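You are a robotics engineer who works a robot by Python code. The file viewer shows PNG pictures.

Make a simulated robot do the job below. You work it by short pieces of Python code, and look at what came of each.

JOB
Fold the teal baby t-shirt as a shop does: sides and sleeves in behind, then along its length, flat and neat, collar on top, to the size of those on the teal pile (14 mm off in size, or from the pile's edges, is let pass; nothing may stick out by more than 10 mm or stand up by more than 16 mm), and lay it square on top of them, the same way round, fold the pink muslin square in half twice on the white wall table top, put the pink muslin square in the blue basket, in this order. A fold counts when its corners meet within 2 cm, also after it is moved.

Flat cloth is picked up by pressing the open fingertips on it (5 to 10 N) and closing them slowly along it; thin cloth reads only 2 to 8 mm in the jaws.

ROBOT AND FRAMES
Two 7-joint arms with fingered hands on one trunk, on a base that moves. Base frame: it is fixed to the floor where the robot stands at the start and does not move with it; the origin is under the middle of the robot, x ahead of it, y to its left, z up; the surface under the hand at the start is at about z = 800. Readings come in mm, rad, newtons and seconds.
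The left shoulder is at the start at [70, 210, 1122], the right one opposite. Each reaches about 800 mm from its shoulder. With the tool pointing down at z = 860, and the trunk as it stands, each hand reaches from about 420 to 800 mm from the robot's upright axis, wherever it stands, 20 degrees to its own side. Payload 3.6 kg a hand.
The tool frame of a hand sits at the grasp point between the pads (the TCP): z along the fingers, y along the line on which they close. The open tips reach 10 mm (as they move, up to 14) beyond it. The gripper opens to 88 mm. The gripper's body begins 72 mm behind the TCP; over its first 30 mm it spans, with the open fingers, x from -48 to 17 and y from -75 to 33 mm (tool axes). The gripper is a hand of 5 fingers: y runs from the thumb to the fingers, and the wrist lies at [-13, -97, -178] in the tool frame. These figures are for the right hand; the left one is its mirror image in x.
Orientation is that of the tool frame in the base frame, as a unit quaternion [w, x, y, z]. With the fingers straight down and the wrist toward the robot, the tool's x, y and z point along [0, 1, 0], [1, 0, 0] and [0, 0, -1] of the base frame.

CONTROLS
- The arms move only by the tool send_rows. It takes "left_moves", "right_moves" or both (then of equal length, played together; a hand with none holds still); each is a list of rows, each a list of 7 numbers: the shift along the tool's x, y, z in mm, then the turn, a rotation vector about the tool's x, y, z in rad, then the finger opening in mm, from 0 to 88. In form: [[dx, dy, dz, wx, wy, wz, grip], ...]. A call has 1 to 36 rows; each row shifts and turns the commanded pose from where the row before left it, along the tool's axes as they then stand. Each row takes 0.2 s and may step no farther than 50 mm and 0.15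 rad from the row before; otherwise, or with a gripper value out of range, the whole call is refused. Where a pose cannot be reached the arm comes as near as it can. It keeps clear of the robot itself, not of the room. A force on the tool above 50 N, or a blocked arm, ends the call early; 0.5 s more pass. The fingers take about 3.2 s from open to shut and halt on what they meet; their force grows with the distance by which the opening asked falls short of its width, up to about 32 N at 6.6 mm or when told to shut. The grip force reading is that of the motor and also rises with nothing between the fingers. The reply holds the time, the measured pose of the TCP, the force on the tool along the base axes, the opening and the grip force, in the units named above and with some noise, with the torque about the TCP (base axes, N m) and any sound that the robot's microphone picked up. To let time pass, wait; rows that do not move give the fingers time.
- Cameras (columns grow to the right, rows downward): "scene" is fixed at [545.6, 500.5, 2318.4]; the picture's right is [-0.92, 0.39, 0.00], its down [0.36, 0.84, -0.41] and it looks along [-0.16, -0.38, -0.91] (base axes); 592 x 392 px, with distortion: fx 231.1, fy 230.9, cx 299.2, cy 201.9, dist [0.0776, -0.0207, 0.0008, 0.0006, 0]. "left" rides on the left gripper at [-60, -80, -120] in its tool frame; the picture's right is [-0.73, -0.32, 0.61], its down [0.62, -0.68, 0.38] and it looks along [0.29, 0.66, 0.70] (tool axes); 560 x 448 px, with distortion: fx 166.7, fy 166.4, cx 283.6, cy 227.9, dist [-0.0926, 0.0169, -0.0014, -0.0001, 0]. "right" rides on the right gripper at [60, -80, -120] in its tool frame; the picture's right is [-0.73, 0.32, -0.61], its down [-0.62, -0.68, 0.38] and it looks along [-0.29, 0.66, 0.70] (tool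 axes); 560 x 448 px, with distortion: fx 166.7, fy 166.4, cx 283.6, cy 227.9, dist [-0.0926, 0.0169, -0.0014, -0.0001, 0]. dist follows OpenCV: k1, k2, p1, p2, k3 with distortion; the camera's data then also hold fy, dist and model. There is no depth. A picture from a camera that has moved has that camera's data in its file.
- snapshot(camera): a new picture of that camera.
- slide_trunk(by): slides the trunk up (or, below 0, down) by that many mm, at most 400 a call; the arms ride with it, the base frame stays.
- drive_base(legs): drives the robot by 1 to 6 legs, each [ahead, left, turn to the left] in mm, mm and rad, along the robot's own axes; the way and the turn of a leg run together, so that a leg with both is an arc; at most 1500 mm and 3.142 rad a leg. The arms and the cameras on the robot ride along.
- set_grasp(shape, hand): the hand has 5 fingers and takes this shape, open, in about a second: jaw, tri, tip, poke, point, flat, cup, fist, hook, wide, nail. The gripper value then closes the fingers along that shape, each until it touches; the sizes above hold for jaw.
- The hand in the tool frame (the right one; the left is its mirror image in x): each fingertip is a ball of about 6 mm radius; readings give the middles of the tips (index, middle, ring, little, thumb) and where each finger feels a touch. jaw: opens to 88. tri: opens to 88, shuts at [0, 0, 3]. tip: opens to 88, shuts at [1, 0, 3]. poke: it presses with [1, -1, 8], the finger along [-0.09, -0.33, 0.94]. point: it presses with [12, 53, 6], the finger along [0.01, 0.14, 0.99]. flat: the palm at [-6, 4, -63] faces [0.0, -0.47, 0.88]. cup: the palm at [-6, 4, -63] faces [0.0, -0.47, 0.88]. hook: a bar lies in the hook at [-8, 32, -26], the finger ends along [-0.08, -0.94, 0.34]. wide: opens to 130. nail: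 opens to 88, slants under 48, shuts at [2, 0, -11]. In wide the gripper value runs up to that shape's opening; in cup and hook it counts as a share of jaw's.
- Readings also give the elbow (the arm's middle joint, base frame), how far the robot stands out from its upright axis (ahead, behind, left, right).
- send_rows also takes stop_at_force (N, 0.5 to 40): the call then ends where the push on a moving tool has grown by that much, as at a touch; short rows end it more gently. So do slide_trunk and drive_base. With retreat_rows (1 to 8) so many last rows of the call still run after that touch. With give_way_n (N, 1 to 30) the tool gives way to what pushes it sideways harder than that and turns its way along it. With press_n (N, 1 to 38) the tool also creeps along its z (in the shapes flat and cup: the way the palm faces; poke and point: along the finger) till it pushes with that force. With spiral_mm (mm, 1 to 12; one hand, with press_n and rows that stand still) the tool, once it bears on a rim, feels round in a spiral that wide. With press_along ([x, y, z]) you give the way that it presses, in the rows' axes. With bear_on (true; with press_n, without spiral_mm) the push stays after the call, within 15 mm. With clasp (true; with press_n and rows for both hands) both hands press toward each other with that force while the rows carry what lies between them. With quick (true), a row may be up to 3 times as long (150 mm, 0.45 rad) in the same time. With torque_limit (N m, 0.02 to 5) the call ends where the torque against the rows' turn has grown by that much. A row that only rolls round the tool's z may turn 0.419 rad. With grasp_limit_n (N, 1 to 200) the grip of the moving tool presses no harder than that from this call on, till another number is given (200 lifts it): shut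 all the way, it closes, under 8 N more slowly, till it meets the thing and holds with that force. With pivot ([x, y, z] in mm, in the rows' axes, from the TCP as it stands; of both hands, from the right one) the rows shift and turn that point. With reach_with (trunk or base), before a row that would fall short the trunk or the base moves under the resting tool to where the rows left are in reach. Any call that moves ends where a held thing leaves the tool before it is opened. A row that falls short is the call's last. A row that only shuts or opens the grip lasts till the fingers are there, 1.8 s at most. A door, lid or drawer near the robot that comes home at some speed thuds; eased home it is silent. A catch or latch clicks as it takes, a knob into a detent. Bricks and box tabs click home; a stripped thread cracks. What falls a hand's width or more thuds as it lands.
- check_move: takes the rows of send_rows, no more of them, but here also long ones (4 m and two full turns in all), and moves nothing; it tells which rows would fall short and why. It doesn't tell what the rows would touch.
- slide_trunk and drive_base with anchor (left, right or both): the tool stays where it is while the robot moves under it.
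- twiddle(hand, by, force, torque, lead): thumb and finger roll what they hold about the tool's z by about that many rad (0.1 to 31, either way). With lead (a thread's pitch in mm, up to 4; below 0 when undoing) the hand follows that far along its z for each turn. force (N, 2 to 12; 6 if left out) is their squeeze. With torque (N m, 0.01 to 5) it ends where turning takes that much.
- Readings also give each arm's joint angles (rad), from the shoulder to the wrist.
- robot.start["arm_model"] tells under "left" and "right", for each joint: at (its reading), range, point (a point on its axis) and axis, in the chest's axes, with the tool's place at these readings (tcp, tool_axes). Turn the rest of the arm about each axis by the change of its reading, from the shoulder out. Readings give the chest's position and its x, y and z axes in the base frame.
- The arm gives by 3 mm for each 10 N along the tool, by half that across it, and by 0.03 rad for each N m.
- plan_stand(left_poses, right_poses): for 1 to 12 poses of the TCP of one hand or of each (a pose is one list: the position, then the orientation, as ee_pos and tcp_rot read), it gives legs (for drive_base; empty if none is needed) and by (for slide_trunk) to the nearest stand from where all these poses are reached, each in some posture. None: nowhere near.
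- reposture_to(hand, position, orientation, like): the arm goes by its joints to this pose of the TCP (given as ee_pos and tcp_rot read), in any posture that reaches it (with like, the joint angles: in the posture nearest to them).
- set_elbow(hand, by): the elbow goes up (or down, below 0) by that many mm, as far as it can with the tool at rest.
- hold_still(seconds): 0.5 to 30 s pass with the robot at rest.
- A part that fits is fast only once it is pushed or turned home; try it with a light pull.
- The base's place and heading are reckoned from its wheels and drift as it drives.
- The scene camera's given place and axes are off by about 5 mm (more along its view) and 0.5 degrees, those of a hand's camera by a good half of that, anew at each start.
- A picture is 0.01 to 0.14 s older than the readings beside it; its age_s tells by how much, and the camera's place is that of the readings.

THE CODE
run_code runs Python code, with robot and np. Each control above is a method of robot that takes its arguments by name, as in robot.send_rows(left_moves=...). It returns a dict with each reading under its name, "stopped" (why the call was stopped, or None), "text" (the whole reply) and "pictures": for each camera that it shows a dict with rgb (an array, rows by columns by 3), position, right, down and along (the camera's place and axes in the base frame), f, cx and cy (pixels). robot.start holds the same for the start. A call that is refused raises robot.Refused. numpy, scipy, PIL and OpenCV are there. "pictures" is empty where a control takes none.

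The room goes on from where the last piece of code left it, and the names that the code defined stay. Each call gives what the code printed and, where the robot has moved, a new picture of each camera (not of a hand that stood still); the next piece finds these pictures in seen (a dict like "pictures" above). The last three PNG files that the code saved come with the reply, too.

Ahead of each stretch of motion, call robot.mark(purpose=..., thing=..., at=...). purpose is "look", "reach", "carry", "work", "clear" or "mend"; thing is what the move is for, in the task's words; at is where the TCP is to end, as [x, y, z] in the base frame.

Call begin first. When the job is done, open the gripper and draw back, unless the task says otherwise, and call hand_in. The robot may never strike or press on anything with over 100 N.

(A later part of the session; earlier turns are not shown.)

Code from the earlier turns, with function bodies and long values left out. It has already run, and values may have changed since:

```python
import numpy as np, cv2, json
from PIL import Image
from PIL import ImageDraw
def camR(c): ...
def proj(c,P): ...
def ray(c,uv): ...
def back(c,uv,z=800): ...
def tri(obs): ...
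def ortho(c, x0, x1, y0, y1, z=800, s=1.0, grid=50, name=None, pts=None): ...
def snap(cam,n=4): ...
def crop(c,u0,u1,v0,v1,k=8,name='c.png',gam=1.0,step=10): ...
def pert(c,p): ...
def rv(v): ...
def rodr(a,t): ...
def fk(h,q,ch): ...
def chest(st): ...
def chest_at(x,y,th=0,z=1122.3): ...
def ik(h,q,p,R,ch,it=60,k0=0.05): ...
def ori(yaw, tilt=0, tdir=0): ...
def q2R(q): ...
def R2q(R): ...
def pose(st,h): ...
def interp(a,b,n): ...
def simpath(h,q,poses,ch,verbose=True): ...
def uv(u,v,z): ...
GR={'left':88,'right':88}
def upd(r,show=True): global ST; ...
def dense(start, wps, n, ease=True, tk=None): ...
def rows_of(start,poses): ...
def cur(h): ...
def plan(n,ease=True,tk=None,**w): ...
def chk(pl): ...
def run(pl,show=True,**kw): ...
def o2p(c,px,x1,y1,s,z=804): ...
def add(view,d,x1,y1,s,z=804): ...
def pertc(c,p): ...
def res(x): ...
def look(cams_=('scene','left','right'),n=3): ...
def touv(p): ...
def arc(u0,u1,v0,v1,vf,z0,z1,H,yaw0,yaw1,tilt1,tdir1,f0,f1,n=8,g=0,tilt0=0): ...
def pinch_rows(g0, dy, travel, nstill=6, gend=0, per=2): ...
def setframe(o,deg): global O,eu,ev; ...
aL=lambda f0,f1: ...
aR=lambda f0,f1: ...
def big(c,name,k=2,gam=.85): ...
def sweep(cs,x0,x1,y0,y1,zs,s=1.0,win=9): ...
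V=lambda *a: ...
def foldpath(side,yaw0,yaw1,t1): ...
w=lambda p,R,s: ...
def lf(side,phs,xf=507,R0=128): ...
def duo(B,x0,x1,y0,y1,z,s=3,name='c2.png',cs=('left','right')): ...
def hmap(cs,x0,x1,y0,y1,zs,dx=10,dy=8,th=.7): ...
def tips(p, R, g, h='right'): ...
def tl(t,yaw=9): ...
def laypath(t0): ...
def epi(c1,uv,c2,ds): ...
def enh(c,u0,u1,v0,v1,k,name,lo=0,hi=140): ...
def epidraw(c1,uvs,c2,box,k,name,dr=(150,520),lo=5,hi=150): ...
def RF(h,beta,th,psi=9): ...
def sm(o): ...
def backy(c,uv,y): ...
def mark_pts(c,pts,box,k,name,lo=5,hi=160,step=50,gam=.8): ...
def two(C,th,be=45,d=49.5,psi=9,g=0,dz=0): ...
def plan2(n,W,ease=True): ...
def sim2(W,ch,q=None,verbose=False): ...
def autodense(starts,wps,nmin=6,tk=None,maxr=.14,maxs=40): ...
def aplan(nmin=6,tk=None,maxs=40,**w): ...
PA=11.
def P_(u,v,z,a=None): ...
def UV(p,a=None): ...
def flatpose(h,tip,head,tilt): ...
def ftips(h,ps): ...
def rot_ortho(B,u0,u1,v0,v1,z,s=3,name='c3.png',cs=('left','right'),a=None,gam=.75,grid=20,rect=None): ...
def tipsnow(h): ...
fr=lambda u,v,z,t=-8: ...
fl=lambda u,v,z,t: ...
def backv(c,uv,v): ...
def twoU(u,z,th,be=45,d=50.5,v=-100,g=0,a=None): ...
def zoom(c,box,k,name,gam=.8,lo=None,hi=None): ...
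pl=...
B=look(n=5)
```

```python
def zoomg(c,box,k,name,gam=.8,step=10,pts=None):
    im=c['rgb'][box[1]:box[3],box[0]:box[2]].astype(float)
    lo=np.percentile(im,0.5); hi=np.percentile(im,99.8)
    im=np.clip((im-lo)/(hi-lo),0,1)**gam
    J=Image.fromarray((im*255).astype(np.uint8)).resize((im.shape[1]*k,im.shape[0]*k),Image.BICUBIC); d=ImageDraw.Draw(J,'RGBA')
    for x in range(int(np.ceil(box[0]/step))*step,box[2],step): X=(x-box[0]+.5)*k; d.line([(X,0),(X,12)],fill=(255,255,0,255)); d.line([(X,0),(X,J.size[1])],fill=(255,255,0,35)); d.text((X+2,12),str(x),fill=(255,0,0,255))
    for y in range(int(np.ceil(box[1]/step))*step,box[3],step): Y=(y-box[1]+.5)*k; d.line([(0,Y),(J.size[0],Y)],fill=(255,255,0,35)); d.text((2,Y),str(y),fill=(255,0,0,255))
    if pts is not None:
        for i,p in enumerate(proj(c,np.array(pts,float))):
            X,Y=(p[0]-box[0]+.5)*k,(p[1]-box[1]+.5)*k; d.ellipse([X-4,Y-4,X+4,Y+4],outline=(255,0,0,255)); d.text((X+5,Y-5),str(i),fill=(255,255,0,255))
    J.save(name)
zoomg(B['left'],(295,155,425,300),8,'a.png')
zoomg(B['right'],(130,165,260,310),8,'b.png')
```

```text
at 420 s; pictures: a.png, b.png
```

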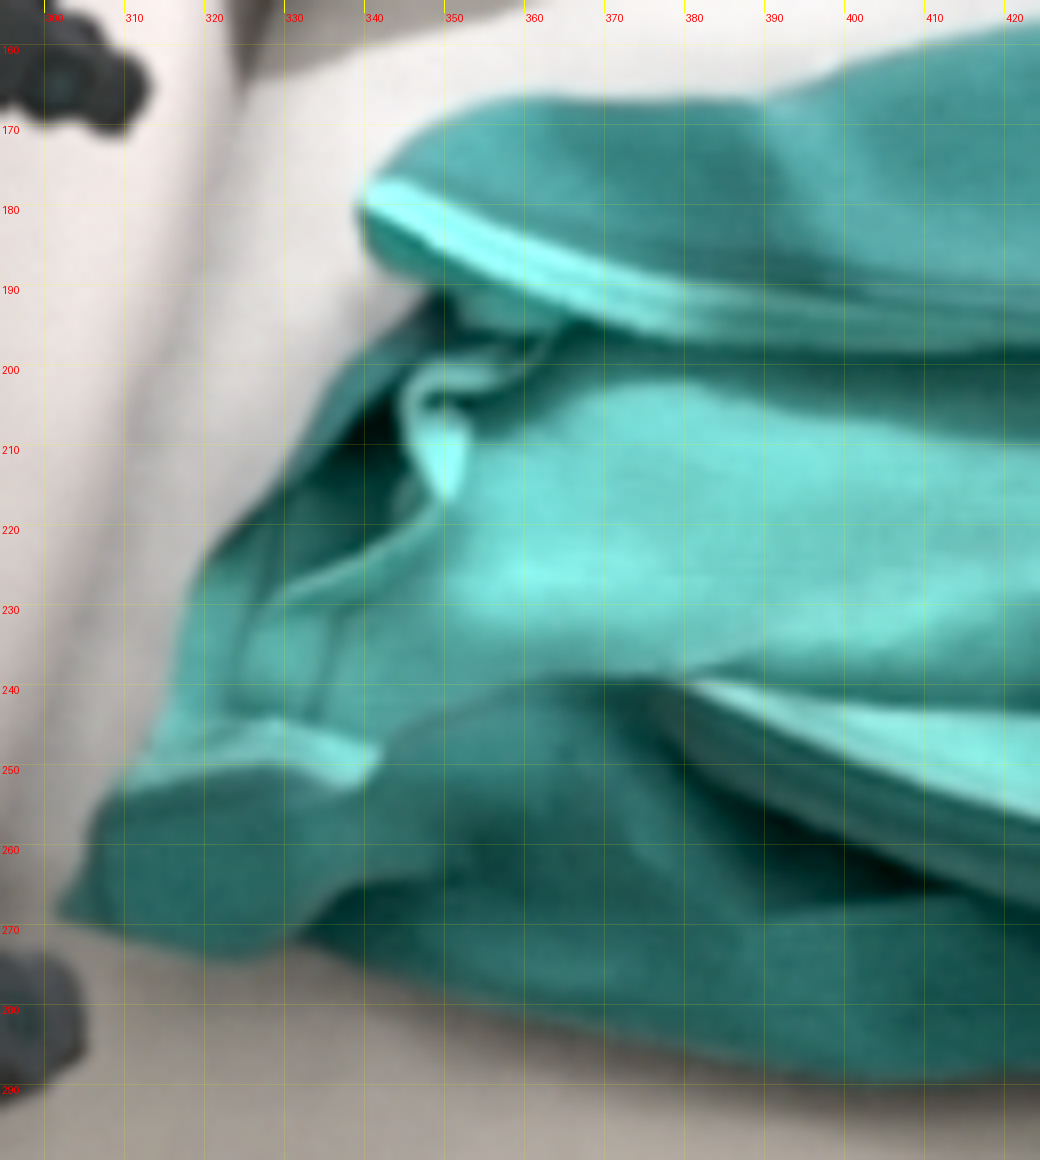

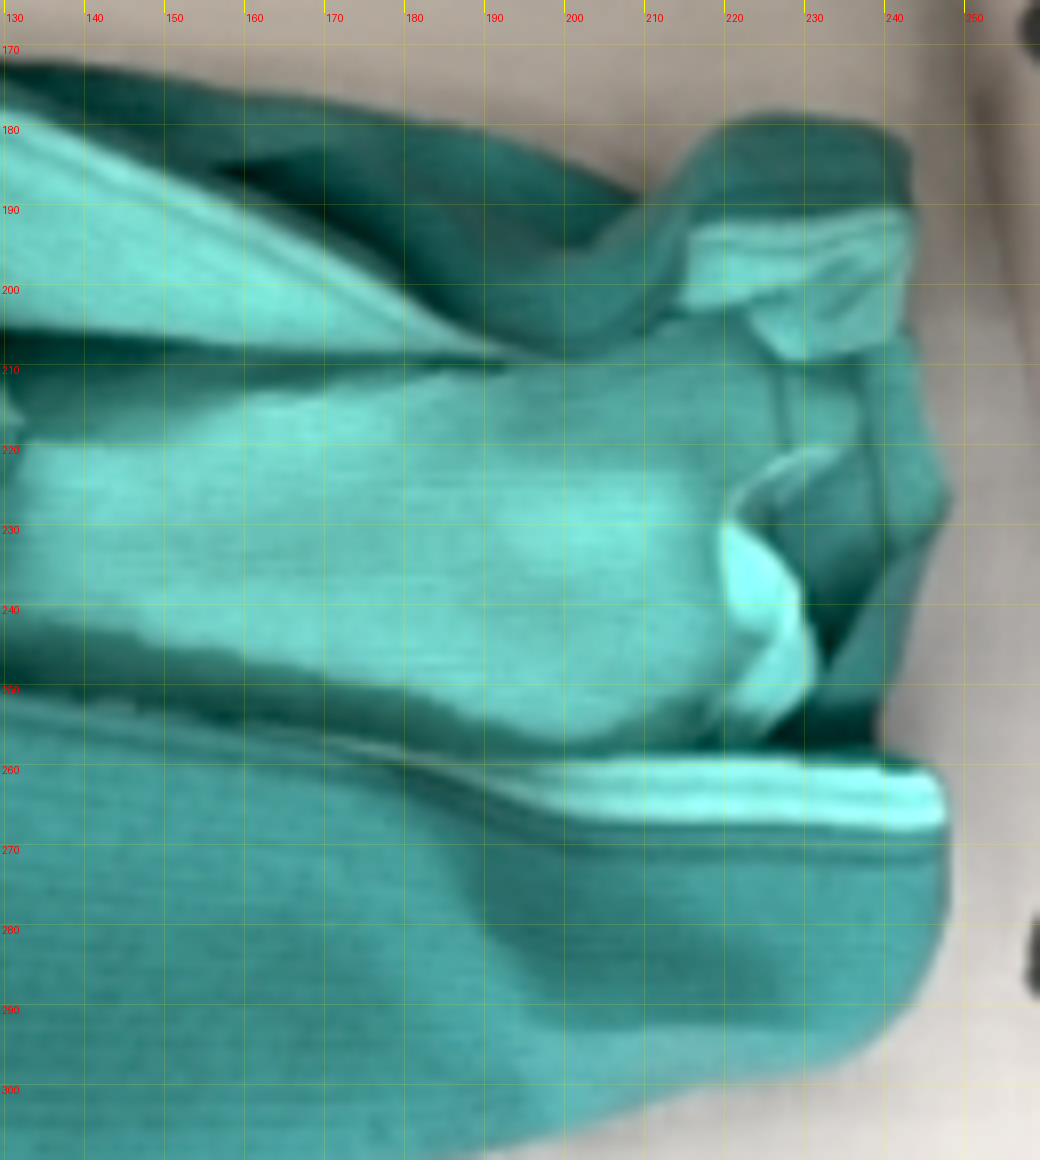

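```python
L,R_=B['left'],B['right']
def T(a,b,name=''):
    p,e=tri([(L,np.array(a,float)),(R_,np.array(b,float))]); print(name,np.round(UV(p),0),e); return p
pts=[T((342,176.5),(247,268),'right flap seam end'),
T((365,186),(215,267.5),'right seam mid?'),
T((308,254),(242,190.5),'left seam end'),
T((338,253),(216,193),'left seam vanish'),
T((302,268),(243,183),'left flap tip?'),
T((381,240),(194,209),'left seam reappear'),
T((320,224),(248,227),'front hem kink'),
T((350,217),(220,230),'back hem curl'),
T((329,230),(235,221),'back hem curl start'),
T((389,269),(157,186),'pleat')]
rot_ortho(B,440,770,-200,50,825,s=2.4,name='c3.png')
```

```text
right flap seam end [ 681. -137.  836.] [array([-0.1, -0. ]), array([-0.1,  0. ])]
right seam mid? [ 655. -127.  818.] [array([1.2, 0.1]), array([ 1.4, -0.3])]
left seam end [706. -28. 835.] [array([0.5, 0.2]), array([ 0.5, -0.1])]
left seam vanish [669. -35. 827.] [array([0.9, 0.2]), array([ 0.8, -0.1])]
left flap tip? [715. -10. 830.] [array([-0., -0.]), array([-0.,  0.])]
left seam reappear [635. -57. 817.] [array([-5.5, -1.3]), array([-5.2, -0. ])]
front hem kink [715. -77. 818.] [array([-0., -0.]), array([-0.,  0.])]
back hem curl [668. -83. 820.] [array([0.2, 0. ]), array([ 0.2, -0. ])]
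back hem curl start [697. -68. 816.] [array([0.7, 0.2]), array([ 0.7, -0.1])]
pleat [613. -28. 811.] [array([7.6, 1. ]), array([ 6.8, -0.1])]
at 420 s; pictures: c3.png
```

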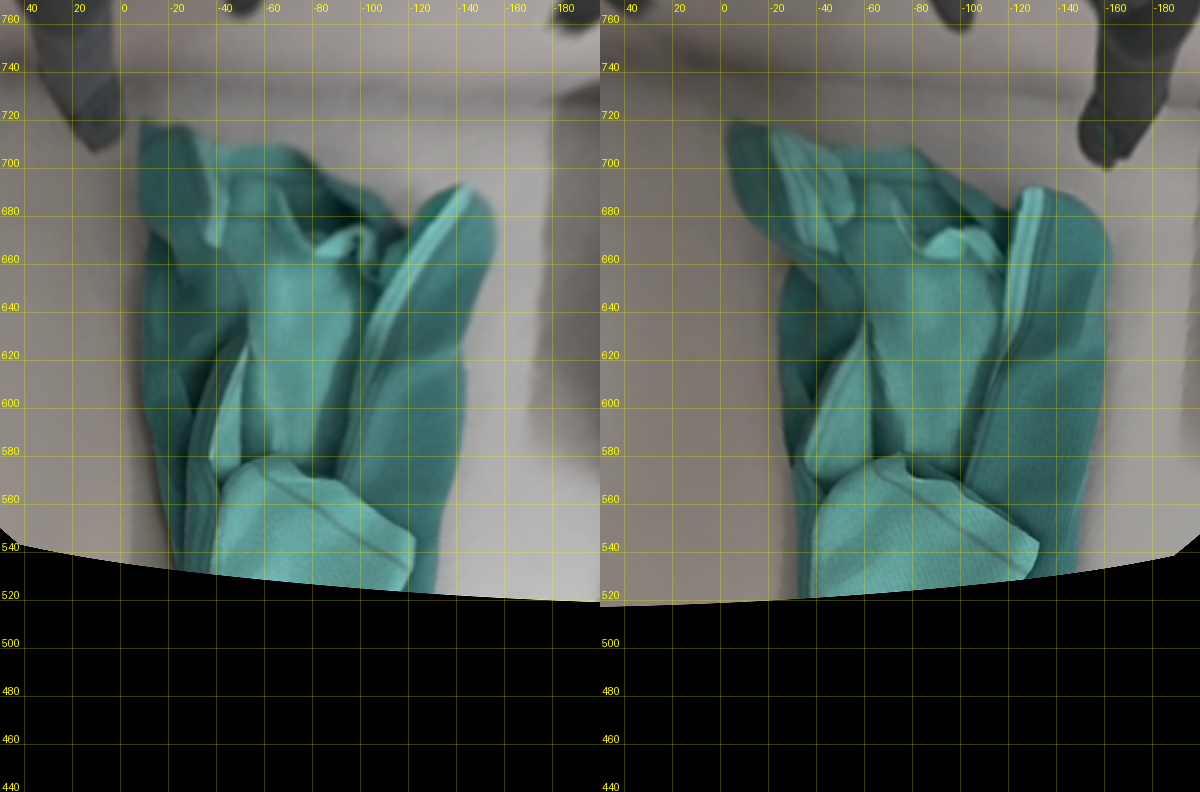

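```python
def pair(uL,vL,uR,vR,z,yaw=45,tilt=0,g=0,lean=0):
    # top-down pair; tilt forward, lean inward
    out={}
    for h,u,v,s in (('left',uL,vL,-1),('right',uR,vR,1)):
        R=rv(np.array(P_(1,0,0))*np.radians(lean)*s)@ori(PA+s*yaw,tilt,PA)
        out[h]=(P_(u,v,z),R,g)
    return out
W=[pair(420,-20,410,-140,890),pair(420,-25,410,-135,815),pair(520,0,520,-135,1000,tilt=15),pair(690,5,690,-135,1175,tilt=40),pair(520,5,520,-135,990,tilt=30),pair(370,5,370,-135,815,tilt=20)]
for bx in (98,50,0):
  for cz in (1230,1283,1340):
    o=sim2(W,chest_at(bx,-21,0,cz))
    print(bx,cz,'L',sm(o['left']),'| R',sm(o['right']), 'elbL y',[int(x[3][3][1]) for x in o['left']])
print(np.round(pair(420,-20,410,-140,890,lean=30)['right'][1][:,2],2))
```

```text
98 1230 L 4/0.02 0/0.23 22/0.02 0/0.36 59/0.02 60/0.15 | R 0/0.15 0/0.34 0/0.24 0/0.60 0/0.16 0/0.22 elbL y [416, 403, 441, 432, 444, 414]
98 1283 L 0/0.15 0/0.40 0/0.06 0/0.35 0/0.04 0/0.35 | R 0/0.28 0/0.50 0/0.30 0/0.62 0/0.25 0/0.41 elbL y [411, 393, 437, 431, 436, 400]
98 1340 L 0/0.33 0/0.59 0/0.18 0/0.37 0/0.20 0/0.57 | R 0/0.44 0/0.71 0/0.41 0/0.67 0/0.39 0/0.64 elbL y [401, 376, 429, 426, 425, 378]
50 1230 L 0/0.14 0/0.34 0/0.15 0/0.49 0/0.08 0/0.21 | R 0/0.29 0/0.47 0/0.41 0/0.69 0/0.32 0/0.31 elbL y [411, 396, 432, 414, 435, 411]
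50 1283 L 0/0.27 0/0.51 0/0.22 0/0.52 0/0.18 0/0.40 | R 0/0.41 0/0.63 0/0.47 0/0.73 0/0.41 0/0.49 elbL y [404, 384, 427, 413, 428, 397]
50 1340 L 0/0.44 0/0.66 0/0.33 0/0.57 0/0.32 0/0.61 | R 0/0.57 0/0.83 0/0.57 0/0.79 0/0.54 0/0.72 elbL y [393, 366, 419, 409, 415, 374]
0 1230 L 0/0.30 0/0.49 0/0.34 0/0.59 0/0.25 0/0.29 | R 0/0.46 0/0.63 0/0.55 0/0.79 0/0.50 0/0.42 elbL y [403, 386, 419, 391, 424, 406]
0 1283 L 0/0.42 0/0.61 0/0.40 0/0.63 0/0.34 0/0.48 | R 0/0.58 0/0.79 0/0.61 0/0.79 0/0.59 0/0.60 elbL y [394, 372, 414, 391, 415, 390]
0 1340 L 0/0.58 0/0.73 0/0.50 0/0.69 0/0.48 0/0.68 | R 0/0.73 0/0.92 0/0.70 0/0.78 0/0.71 0/0.82 elbL y [381, 352, 404, 387, 402, 365]
[-0.1  0.5 -0.9]
at 420 s; pictures: none, as the robot has not moved
```

```python
robot.mark(purpose='mend',thing='shoulders of the teal baby t-shirt',at=[float(x) for x in P_(425,-15,885)])
upd(robot.slide_trunk(by=150))
w=pair(428,-10,418,-145,885,g=44)
pl=aplan(10,left=[w['left']],right=[w['right']]); chk(pl)
r=run(pl)
B=look(n=5)
big(B['left'],'a.png'); big(B['right'],'b.png')
rot_ortho(B,340,560,-190,40,815,s=2.6,name='c3.png')
```

```text
t 422.3 stopped None
  left [669.9, 119.4, 1038.2] F [-0.1, -0.2, 0.7] open 34.7 ff 0.0 elbow [384.0, 399.0, 1274.0]
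  right [690.6, -8.5, 1038.6] F [0.2, 0.1, 0.3] open 37.4 ff 0.0 elbow [451.0, -337.0, 1269.0]
left_moves max step 36.4 rot 0.021
right_moves max step 37.0 rot 0.022
every row is in reach
left fingertips at the last pose, as now bent (base frame): [[440.0, 55.0, 881.0], [448.0, 68.0, 882.0], [456.0, 78.0, 885.0], [464.0, 88.0, 895.0], [403.0, 86.0, 883.0]]
right fingertips at the last pose, as now bent (base frame): [[447.0, -39.0, 883.0], [458.0, -47.0, 882.0], [470.0, -54.0, 885.0], [482.0, -60.0, 895.0], [423.0, -82.0, 883.0]]
t 426.2 stopped None
  left [422.5, 72.1, 885.2] F [0.3, -0.6, 1.4] open 42.5 ff 0.0 elbow [313.0, 409.0, 1166.0]
  right [436.8, -61.4, 885.7] F [0.6, 0.3, 0.1] open 42.8 ff 0.1 elbow [349.0, -422.0, 1163.0]
  err left [0.5 0.3 0.2] deg 0.3
  err right [-1.2  1.2  0.7] deg 0.3
at 426 s; pictures: scene, right, left, a.png, b.png, c3.png
```

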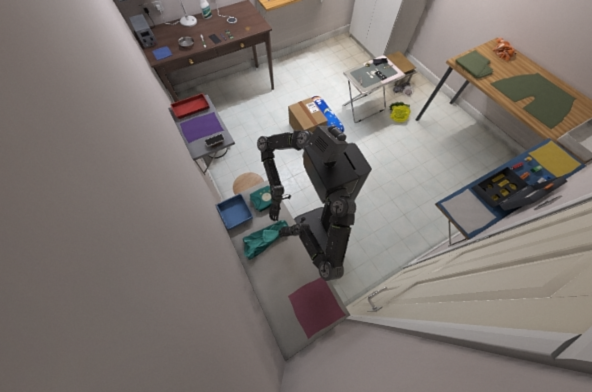

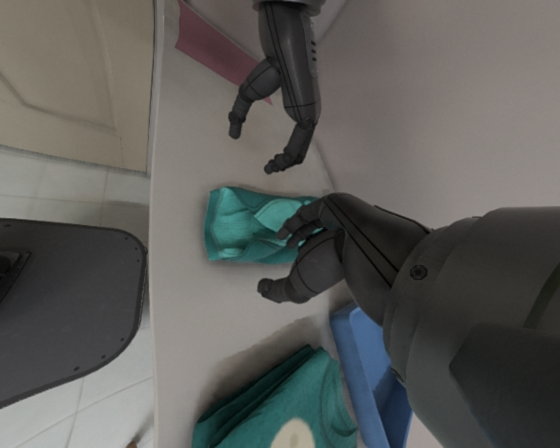

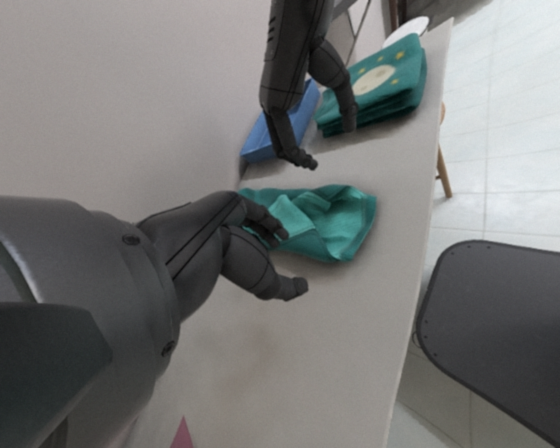

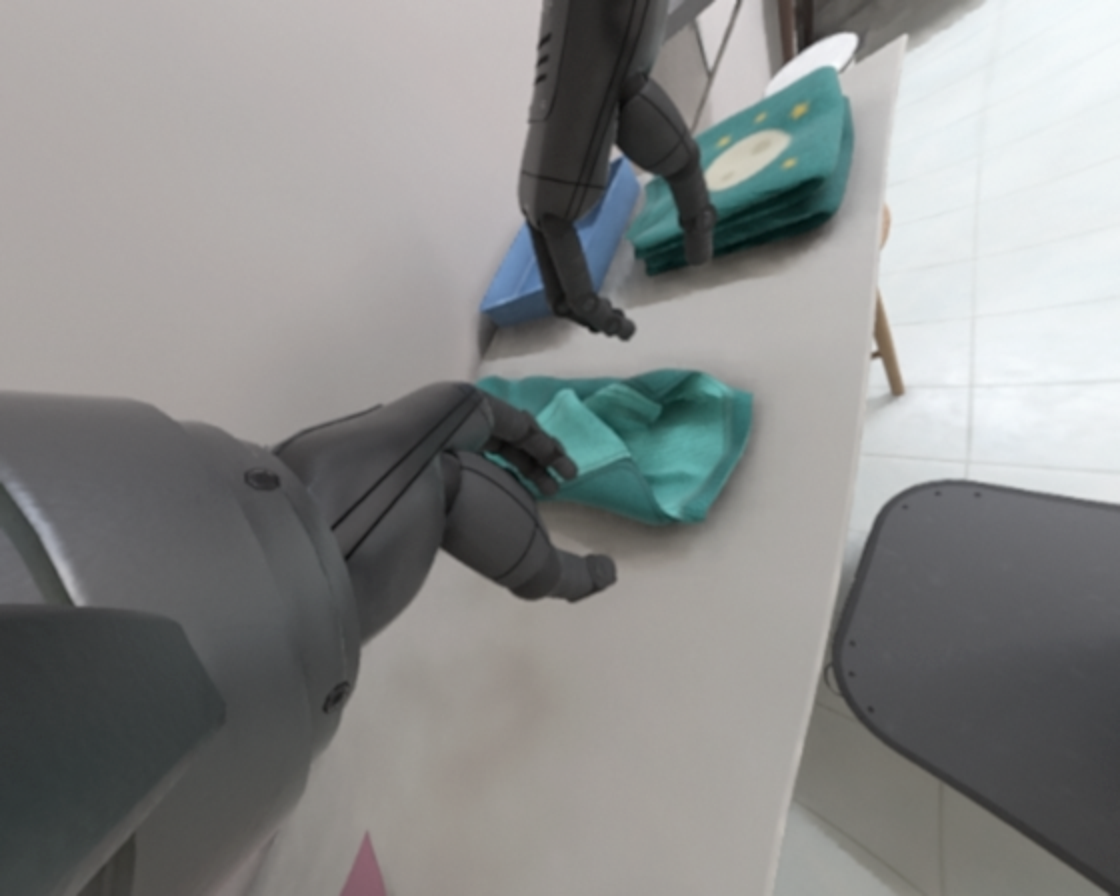

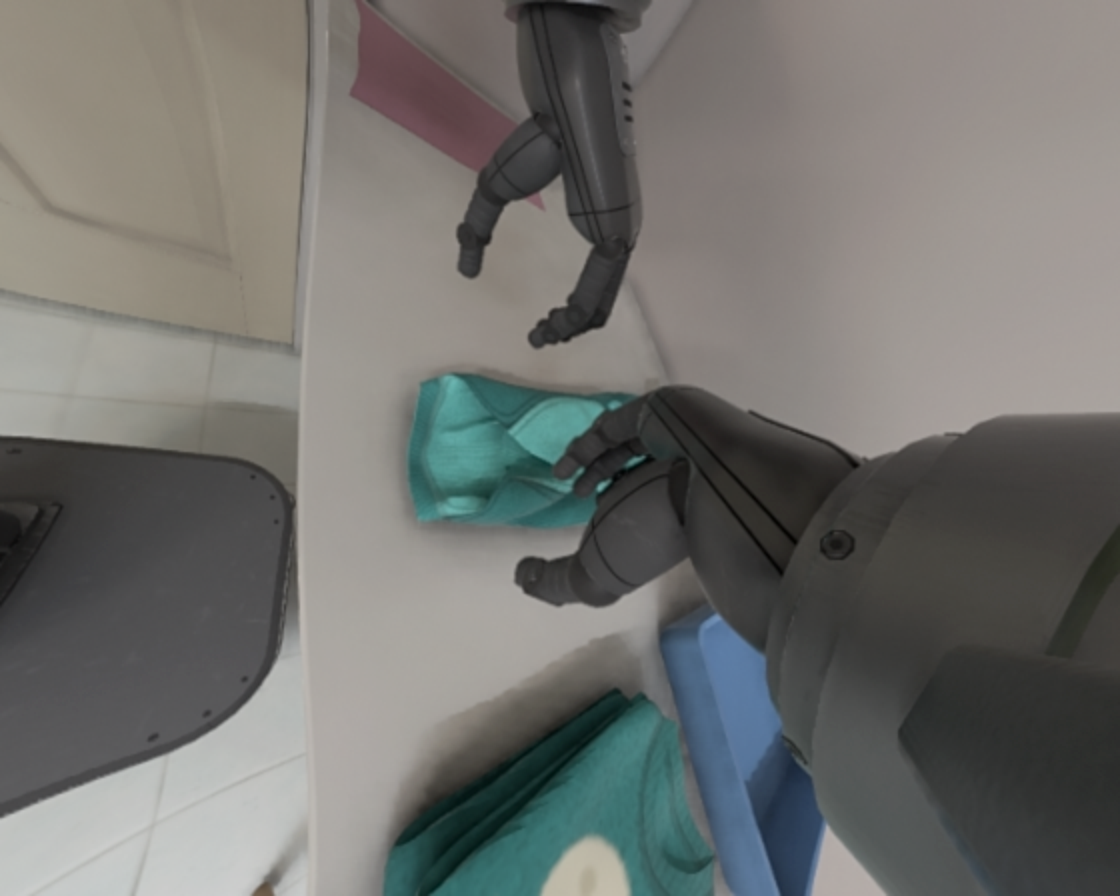

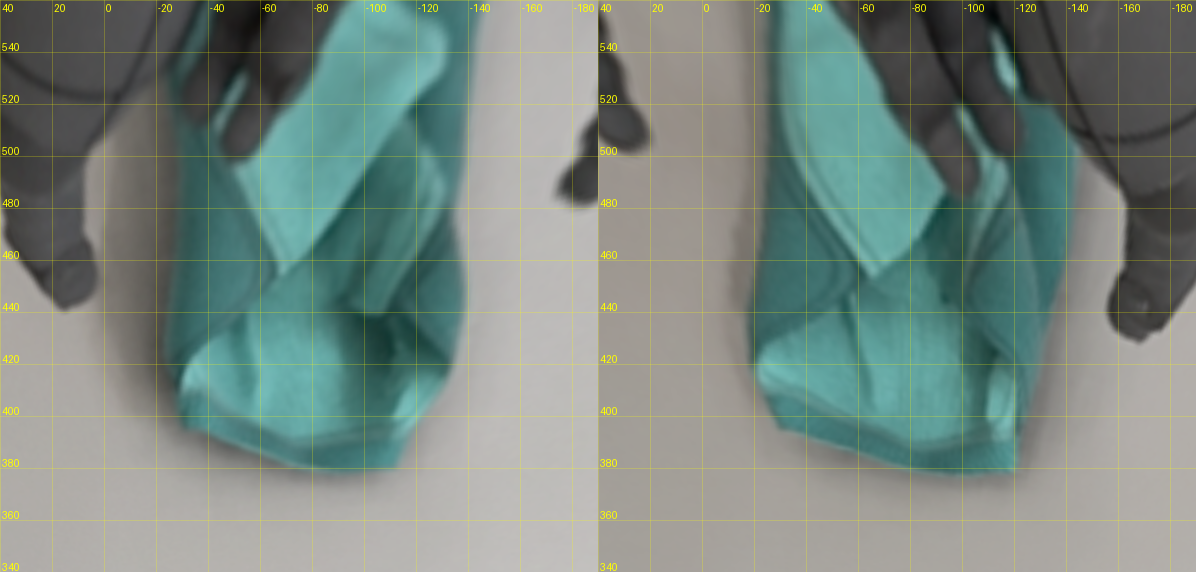

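```python
zoomg(B['left'],(275,175,385,275),10,'a.png')
zoomg(B['right'],(195,175,305,275),10,'b.png')
```

```text
at 426 s; pictures: a.png, b.png
```

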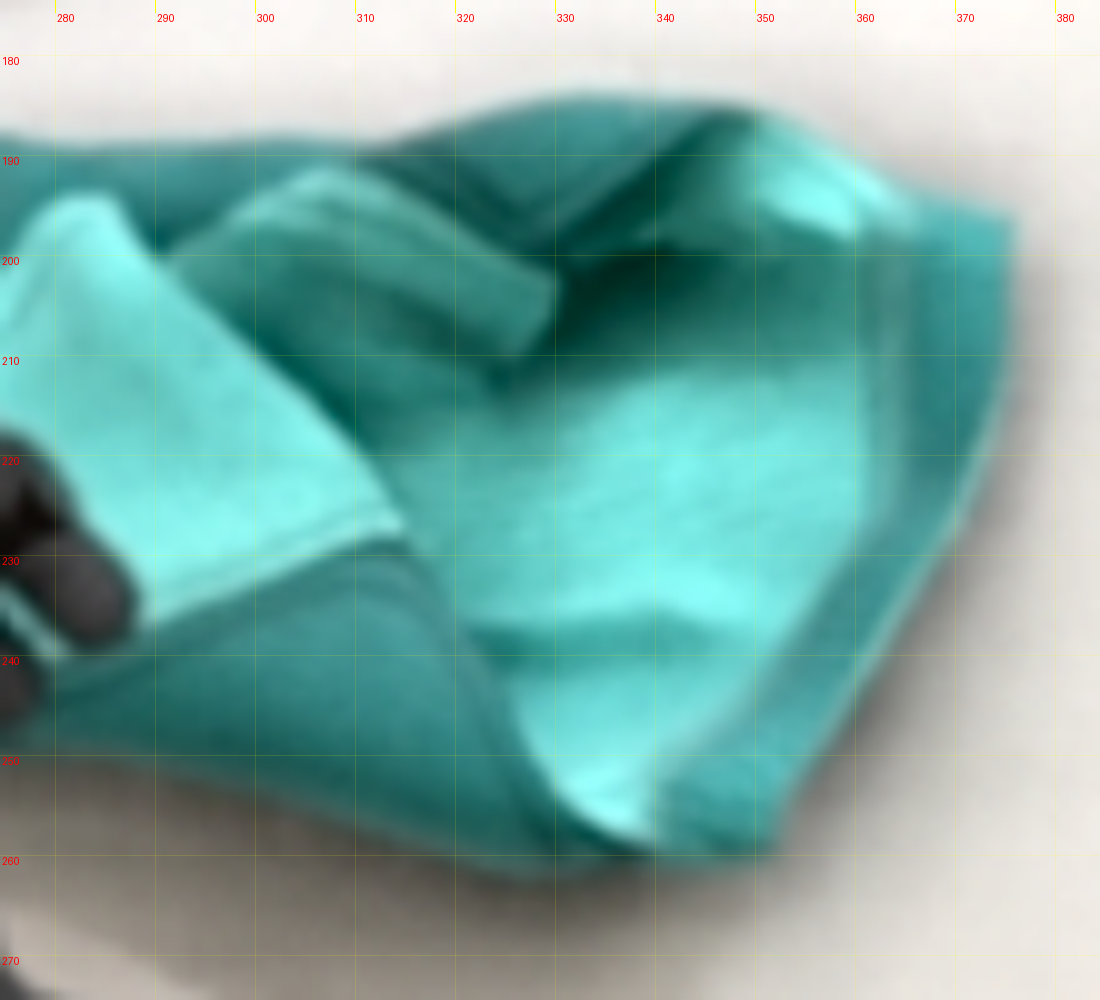

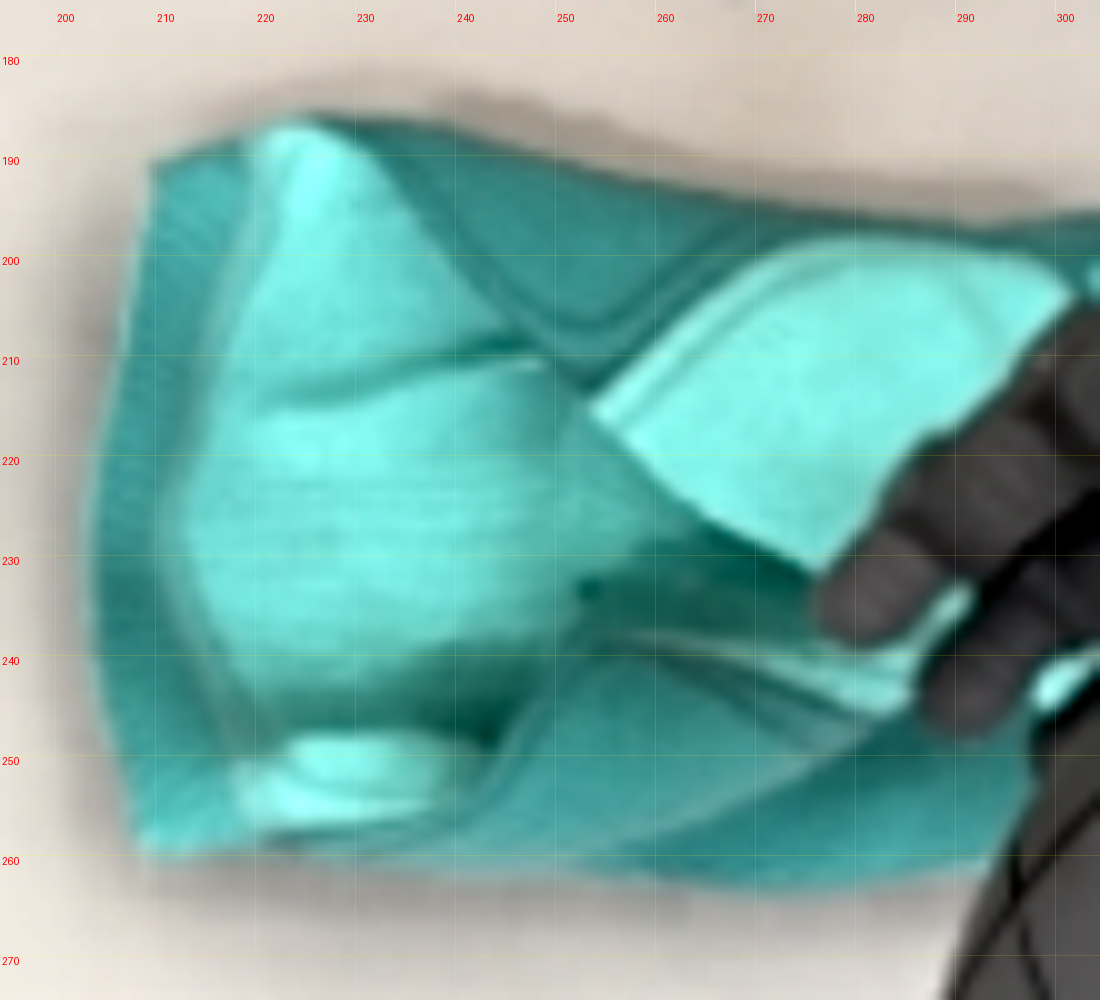

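```python
L,R_=B['left'],B['right']
pL_neck=T((352,260),(209.5,191),'L neck tip')
pR_neck=T((376,196),(208,259.5),'R neck tip')
a=T((340,258),(220,188),'L collar seam')
b=T((365,196),(218,257),'R collar seam')
c=T((315,227.5),(253,215),'L armhole top')
d=T((329,200),(253,238),'R armhole top?')
e=T((347,185.5),(238,255),'R arch top?')
f=T((329,252),(232,190),'L arch')
g=T((358,198),(224,248.5),'R bump')
h_=T((283,194),(300,243),'cuff?')
print(np.linalg.norm(pL_neck-pR_neck),np.linalg.norm(a-b))
hm=hmap([L,R_],390,520,-70,70,np.arange(798,850,1.),dx=8,dy=6,th=.6)
```

```text
L neck tip [394. -30. 816.] [array([-0., -0.]), array([-0.,  0.])]
R neck tip [ 381. -118.  806.] [array([0.5, 0.1]), array([ 0.6, -0.1])]
L collar seam [406. -29. 823.] [array([-0.3, -0.1]), array([-0.3,  0. ])]
R collar seam [ 393. -118.  809.] [array([1.1, 0.2]), array([ 1.2, -0.2])]
L armhole top [451. -66. 819.] [array([0.4, 0.1]), array([ 0.4, -0.1])]
R armhole top? [ 435. -104.  827.] [array([0.1, 0. ]), array([ 0.1, -0. ])]
R arch top? [ 411. -123.  828.] [array([1.9, 0.3]), array([ 2. , -0.4])]
L arch [420. -33. 827.] [array([-0.9, -0.3]), array([-0.8,  0.1])]
R bump [ 399. -110.  817.] [array([0.9, 0.2]), array([ 1. , -0.2])]
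cuff? [ 520. -120.  829.] [array([1.5, 0.5]), array([ 1.6, -0.5])]
89.217275797863 90.41275454139705
      70   64   58   52   46   40   34   28   22   16   10    4   -2   -8  -14  -20  -26  -32  -38  -44  -50  -56  -62  -68
520   20    .   44   45   45    .    .    .    .    .   19    .    .    .    .    .    .    4    5    .    .    .    .    .
512   39    .    .   42    .    .    .    .    .    .   21    .    .    .    .    .    .    .    .    .    .    .    .    .
504    .    .    .    .    .    .    .    .    .    .    .    .    .    .   30   31   30   27    .    .    .    .    .    .
496   24    .    .    .    .    .    .    .    .    .    .    .    .    .   30   29   28    .    .    .    .    .    .    .
488    .   23    .    .    .    .    .   16   17   15   16   16   16    .   29    .    .    .    .    .    .   31   30   31
480   15   23    .    .   28   28   27   26   15   15   15   15   15    .    6    7   32    .    .   -2    .   33   32   32
472   15   15   23    .   28   27   26   25    .   15   15   15    .    .    6   32   32   33    .    .   15    .    .    .
464   15   15   24   24   27   26   25   24   22   17   16    .    .    .    .   31   32   34   34   17   17    .    .    .
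456   15   15   24   24   25   25   23   21   20    .    .   10    .    .    .    .    .    .    .   18    .    .    .    .
448   15   15   25   25    .   25    .    .    .    .    .    .    3    3    .    .    .    .    .    .    .   12   11   -2
440   15   16   26   25   26    .    9    9    9    8    6    5    4    5    5   14   13    .    .    .   11   11   12   21
432   15   16   26   26    .    .    7    7    8    7    6    4    4    5    6   13   13   33   34    .    .    .   -2   22
424   14   15    .   26   27    .    5    5    6    6    6    .    2    1    0    .   35   36   19    .    .    .    .    1
416   15    .   25   26   26   26    .    5    5    5    4    2    0    1    2    .   18   18   18    .    .    .    9   -1
408   18    .    .   25   25   25    .    .    6    5    5    6    4    1    3    5   16   16   15    .    .    .   -2    0
400   20   20    .    .   15    .    .    .   17   12    9    9    7    5    4    5    6   14   14    .    .   -2    1    2
392    5    8    8   14   15    .    .    .   20   17   14   12   10    8    7    8    8    8   -2   -2   -2   -2   11    2
at 426 s; pictures: none, as the robot has not moved
```

```python
pl=aplan(8,left=[(P_(490,-30,885),ori(PA-45),34),(P_(531,-97,868),ori(PA-45),28)],right=[(P_(440,-205,895),ori(PA+50),36),(P_(470,-240,905),ori(PA+60),28)])
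chk(pl)
robot.mark(purpose='mend',thing='top sleeve of the teal baby t-shirt',at=[float(x) for x in P_(531,-97,868)])
r=run(pl)
B=look(n=5)
big(B['left'],'a.png'); big(B['right'],'b.png')
rot_ortho(B,420,640,-190,20,816,s=2.6,name='c3.png')
```

```text
left_moves max step 28.3 rot 0.002
right_moves max step 24.5 rot 0.072
every row is in reach
left fingertips at the last pose, as now bent (base frame): [[560.0, -13.0, 864.0], [567.0, -1.0, 864.0], [577.0, 11.0, 868.0], [585.0, 20.0, 878.0], [517.0, 22.0, 866.0]]
right fingertips at the last pose, as now bent (base frame): [[512.0, -118.0, 901.0], [525.0, -124.0, 901.0], [538.0, -127.0, 904.0], [551.0, -130.0, 914.0], [498.0, -173.0, 902.0]]
t 429.3 stopped None
  left [539.5, 6.0, 868.0] F [0.0, -0.2, 1.0] open 29.2 ff 0.1 elbow [384.0, 329.0, 1158.0]
  right [507.5, -146.3, 904.1] F [-0.4, 0.1, -0.2] open 28.2 ff 0.1 elbow [383.0, -444.0, 1269.0]
  err left [-0.3 -0.1  0. ] deg 0.3
  err right [ 0.3 -0.4 -0.9] deg 0.6
at 429 s; pictures: scene, right, left, a.png, b.png, c3.png
```

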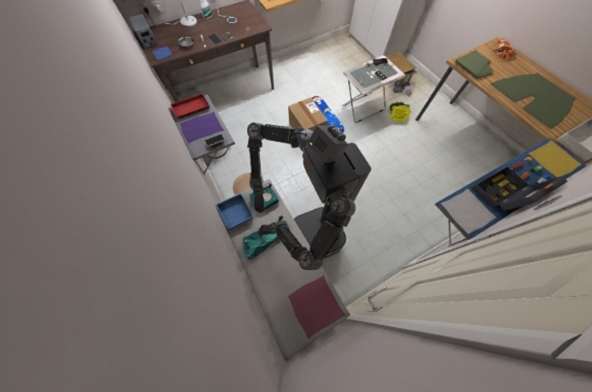

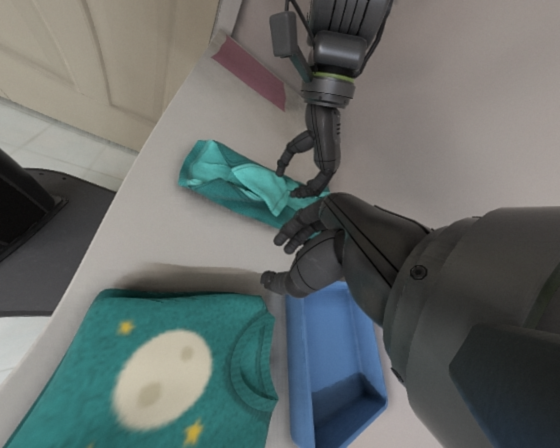

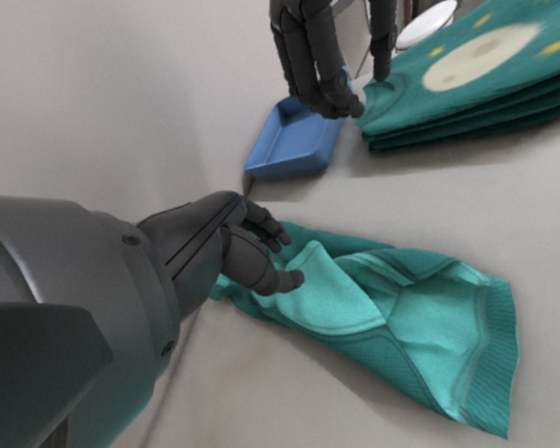

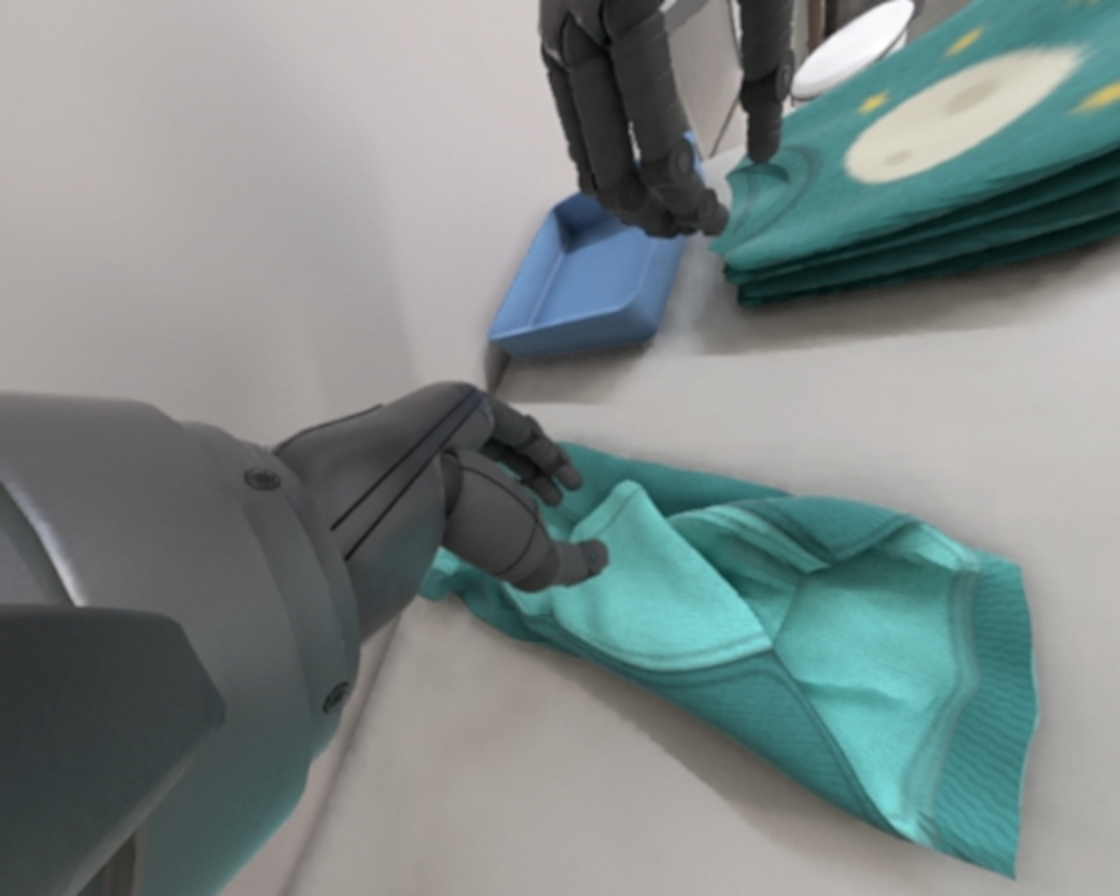

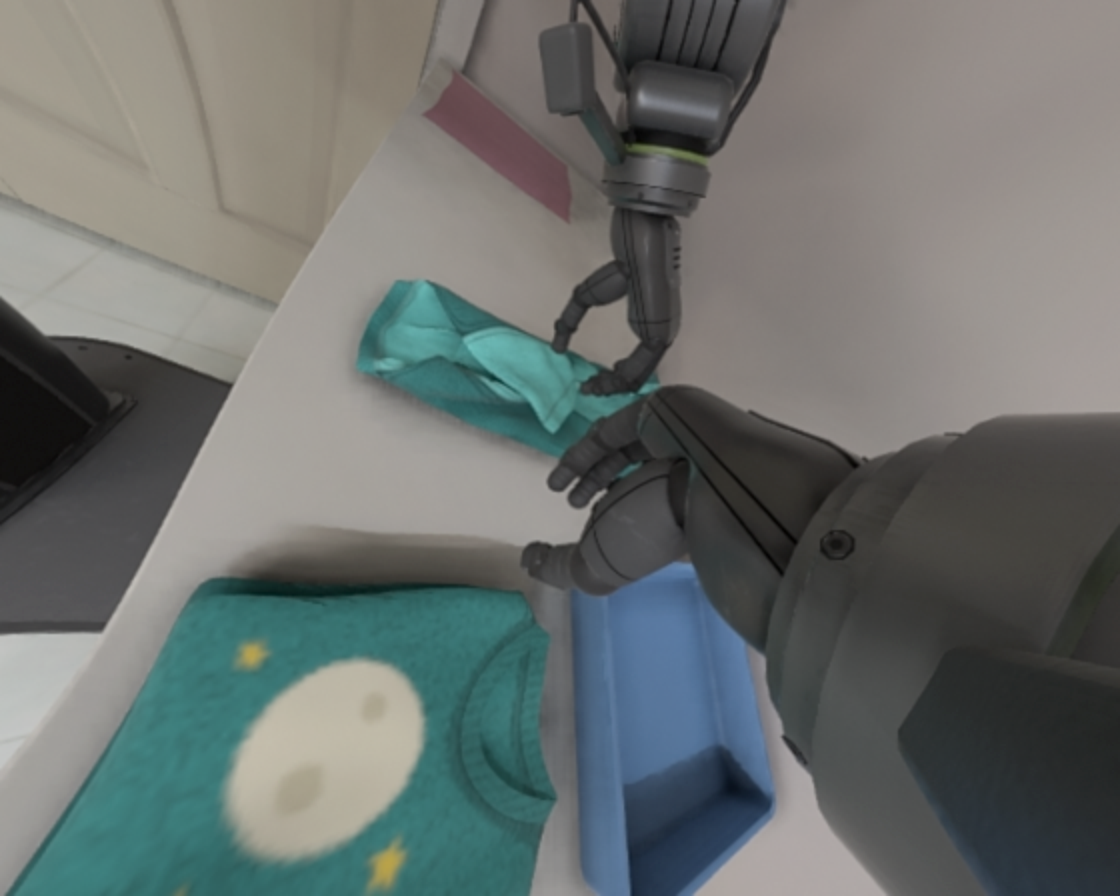

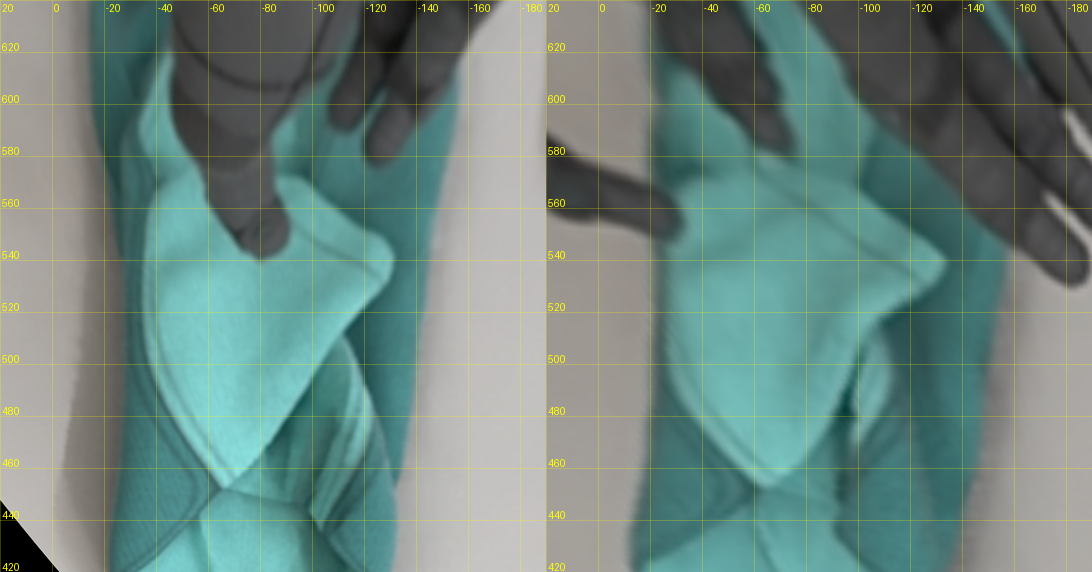

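```python
robot.mark(purpose='mend',thing='top sleeve of the teal baby t-shirt',at=[float(x) for x in P_(528,-98,822)])
r=run(aplan(5,left=[(P_(528,-98,826),ori(PA-45),28)]))
rows=pinch_rows(28,1,0,nstill=6); print(len(rows))
r=robot.send_rows(left_moves=rows,press_n=6); GR['left']=0; upd(r)
r=run(aplan(6,left=[(P_(524,-92,850),ori(PA-45),0),(P_(515,-70,875),ori(PA-45),0)]))
B=look(n=3)
big(B['left'],'a.png'); zoomg(B['right'],(160,110,360,260),6,'b.png',step=50)
```

```text
t 430.8 stopped None
  left [537.5, 5.0, 825.8] F [-0.2, -0.4, 1.1] open 29.2 ff 0.1 elbow [373.0, 317.0, 1135.0]
  right [507.2, -146.2, 904.3] F [-0.1, -0.3, -0.1] open 28.2 ff 0.1 elbow [383.0, -444.0, 1268.0]
  err left [ 0.5  0.5 -0.2] deg 0.3
20
t 438.6 stopped None
  left [537.7, 4.4, 814.3] F [-0.1, -0.1, 5.9] open 5.4 ff 11.6 elbow [370.0, 312.0, 1128.0]
  right [506.8, -146.0, 904.5] F [-0.2, -0.3, 0.1] open 28.2 ff 0.0 elbow [383.0, -444.0, 1268.0]
t 440.2 stopped None
  left [518.6, 29.9, 873.2] F [0.0, -0.8, 0.8] open 5.1 ff 11.9 elbow [364.0, 356.0, 1157.0]
  right [507.1, -145.8, 904.4] F [-0.2, -0.1, 0.0] open 28.2 ff 0.0 elbow [383.0, -444.0, 1268.0]
  err left [-0.3  0.3 -1.8] deg 0.3
at 440 s; pictures: scene, left, a.png, b.png
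```

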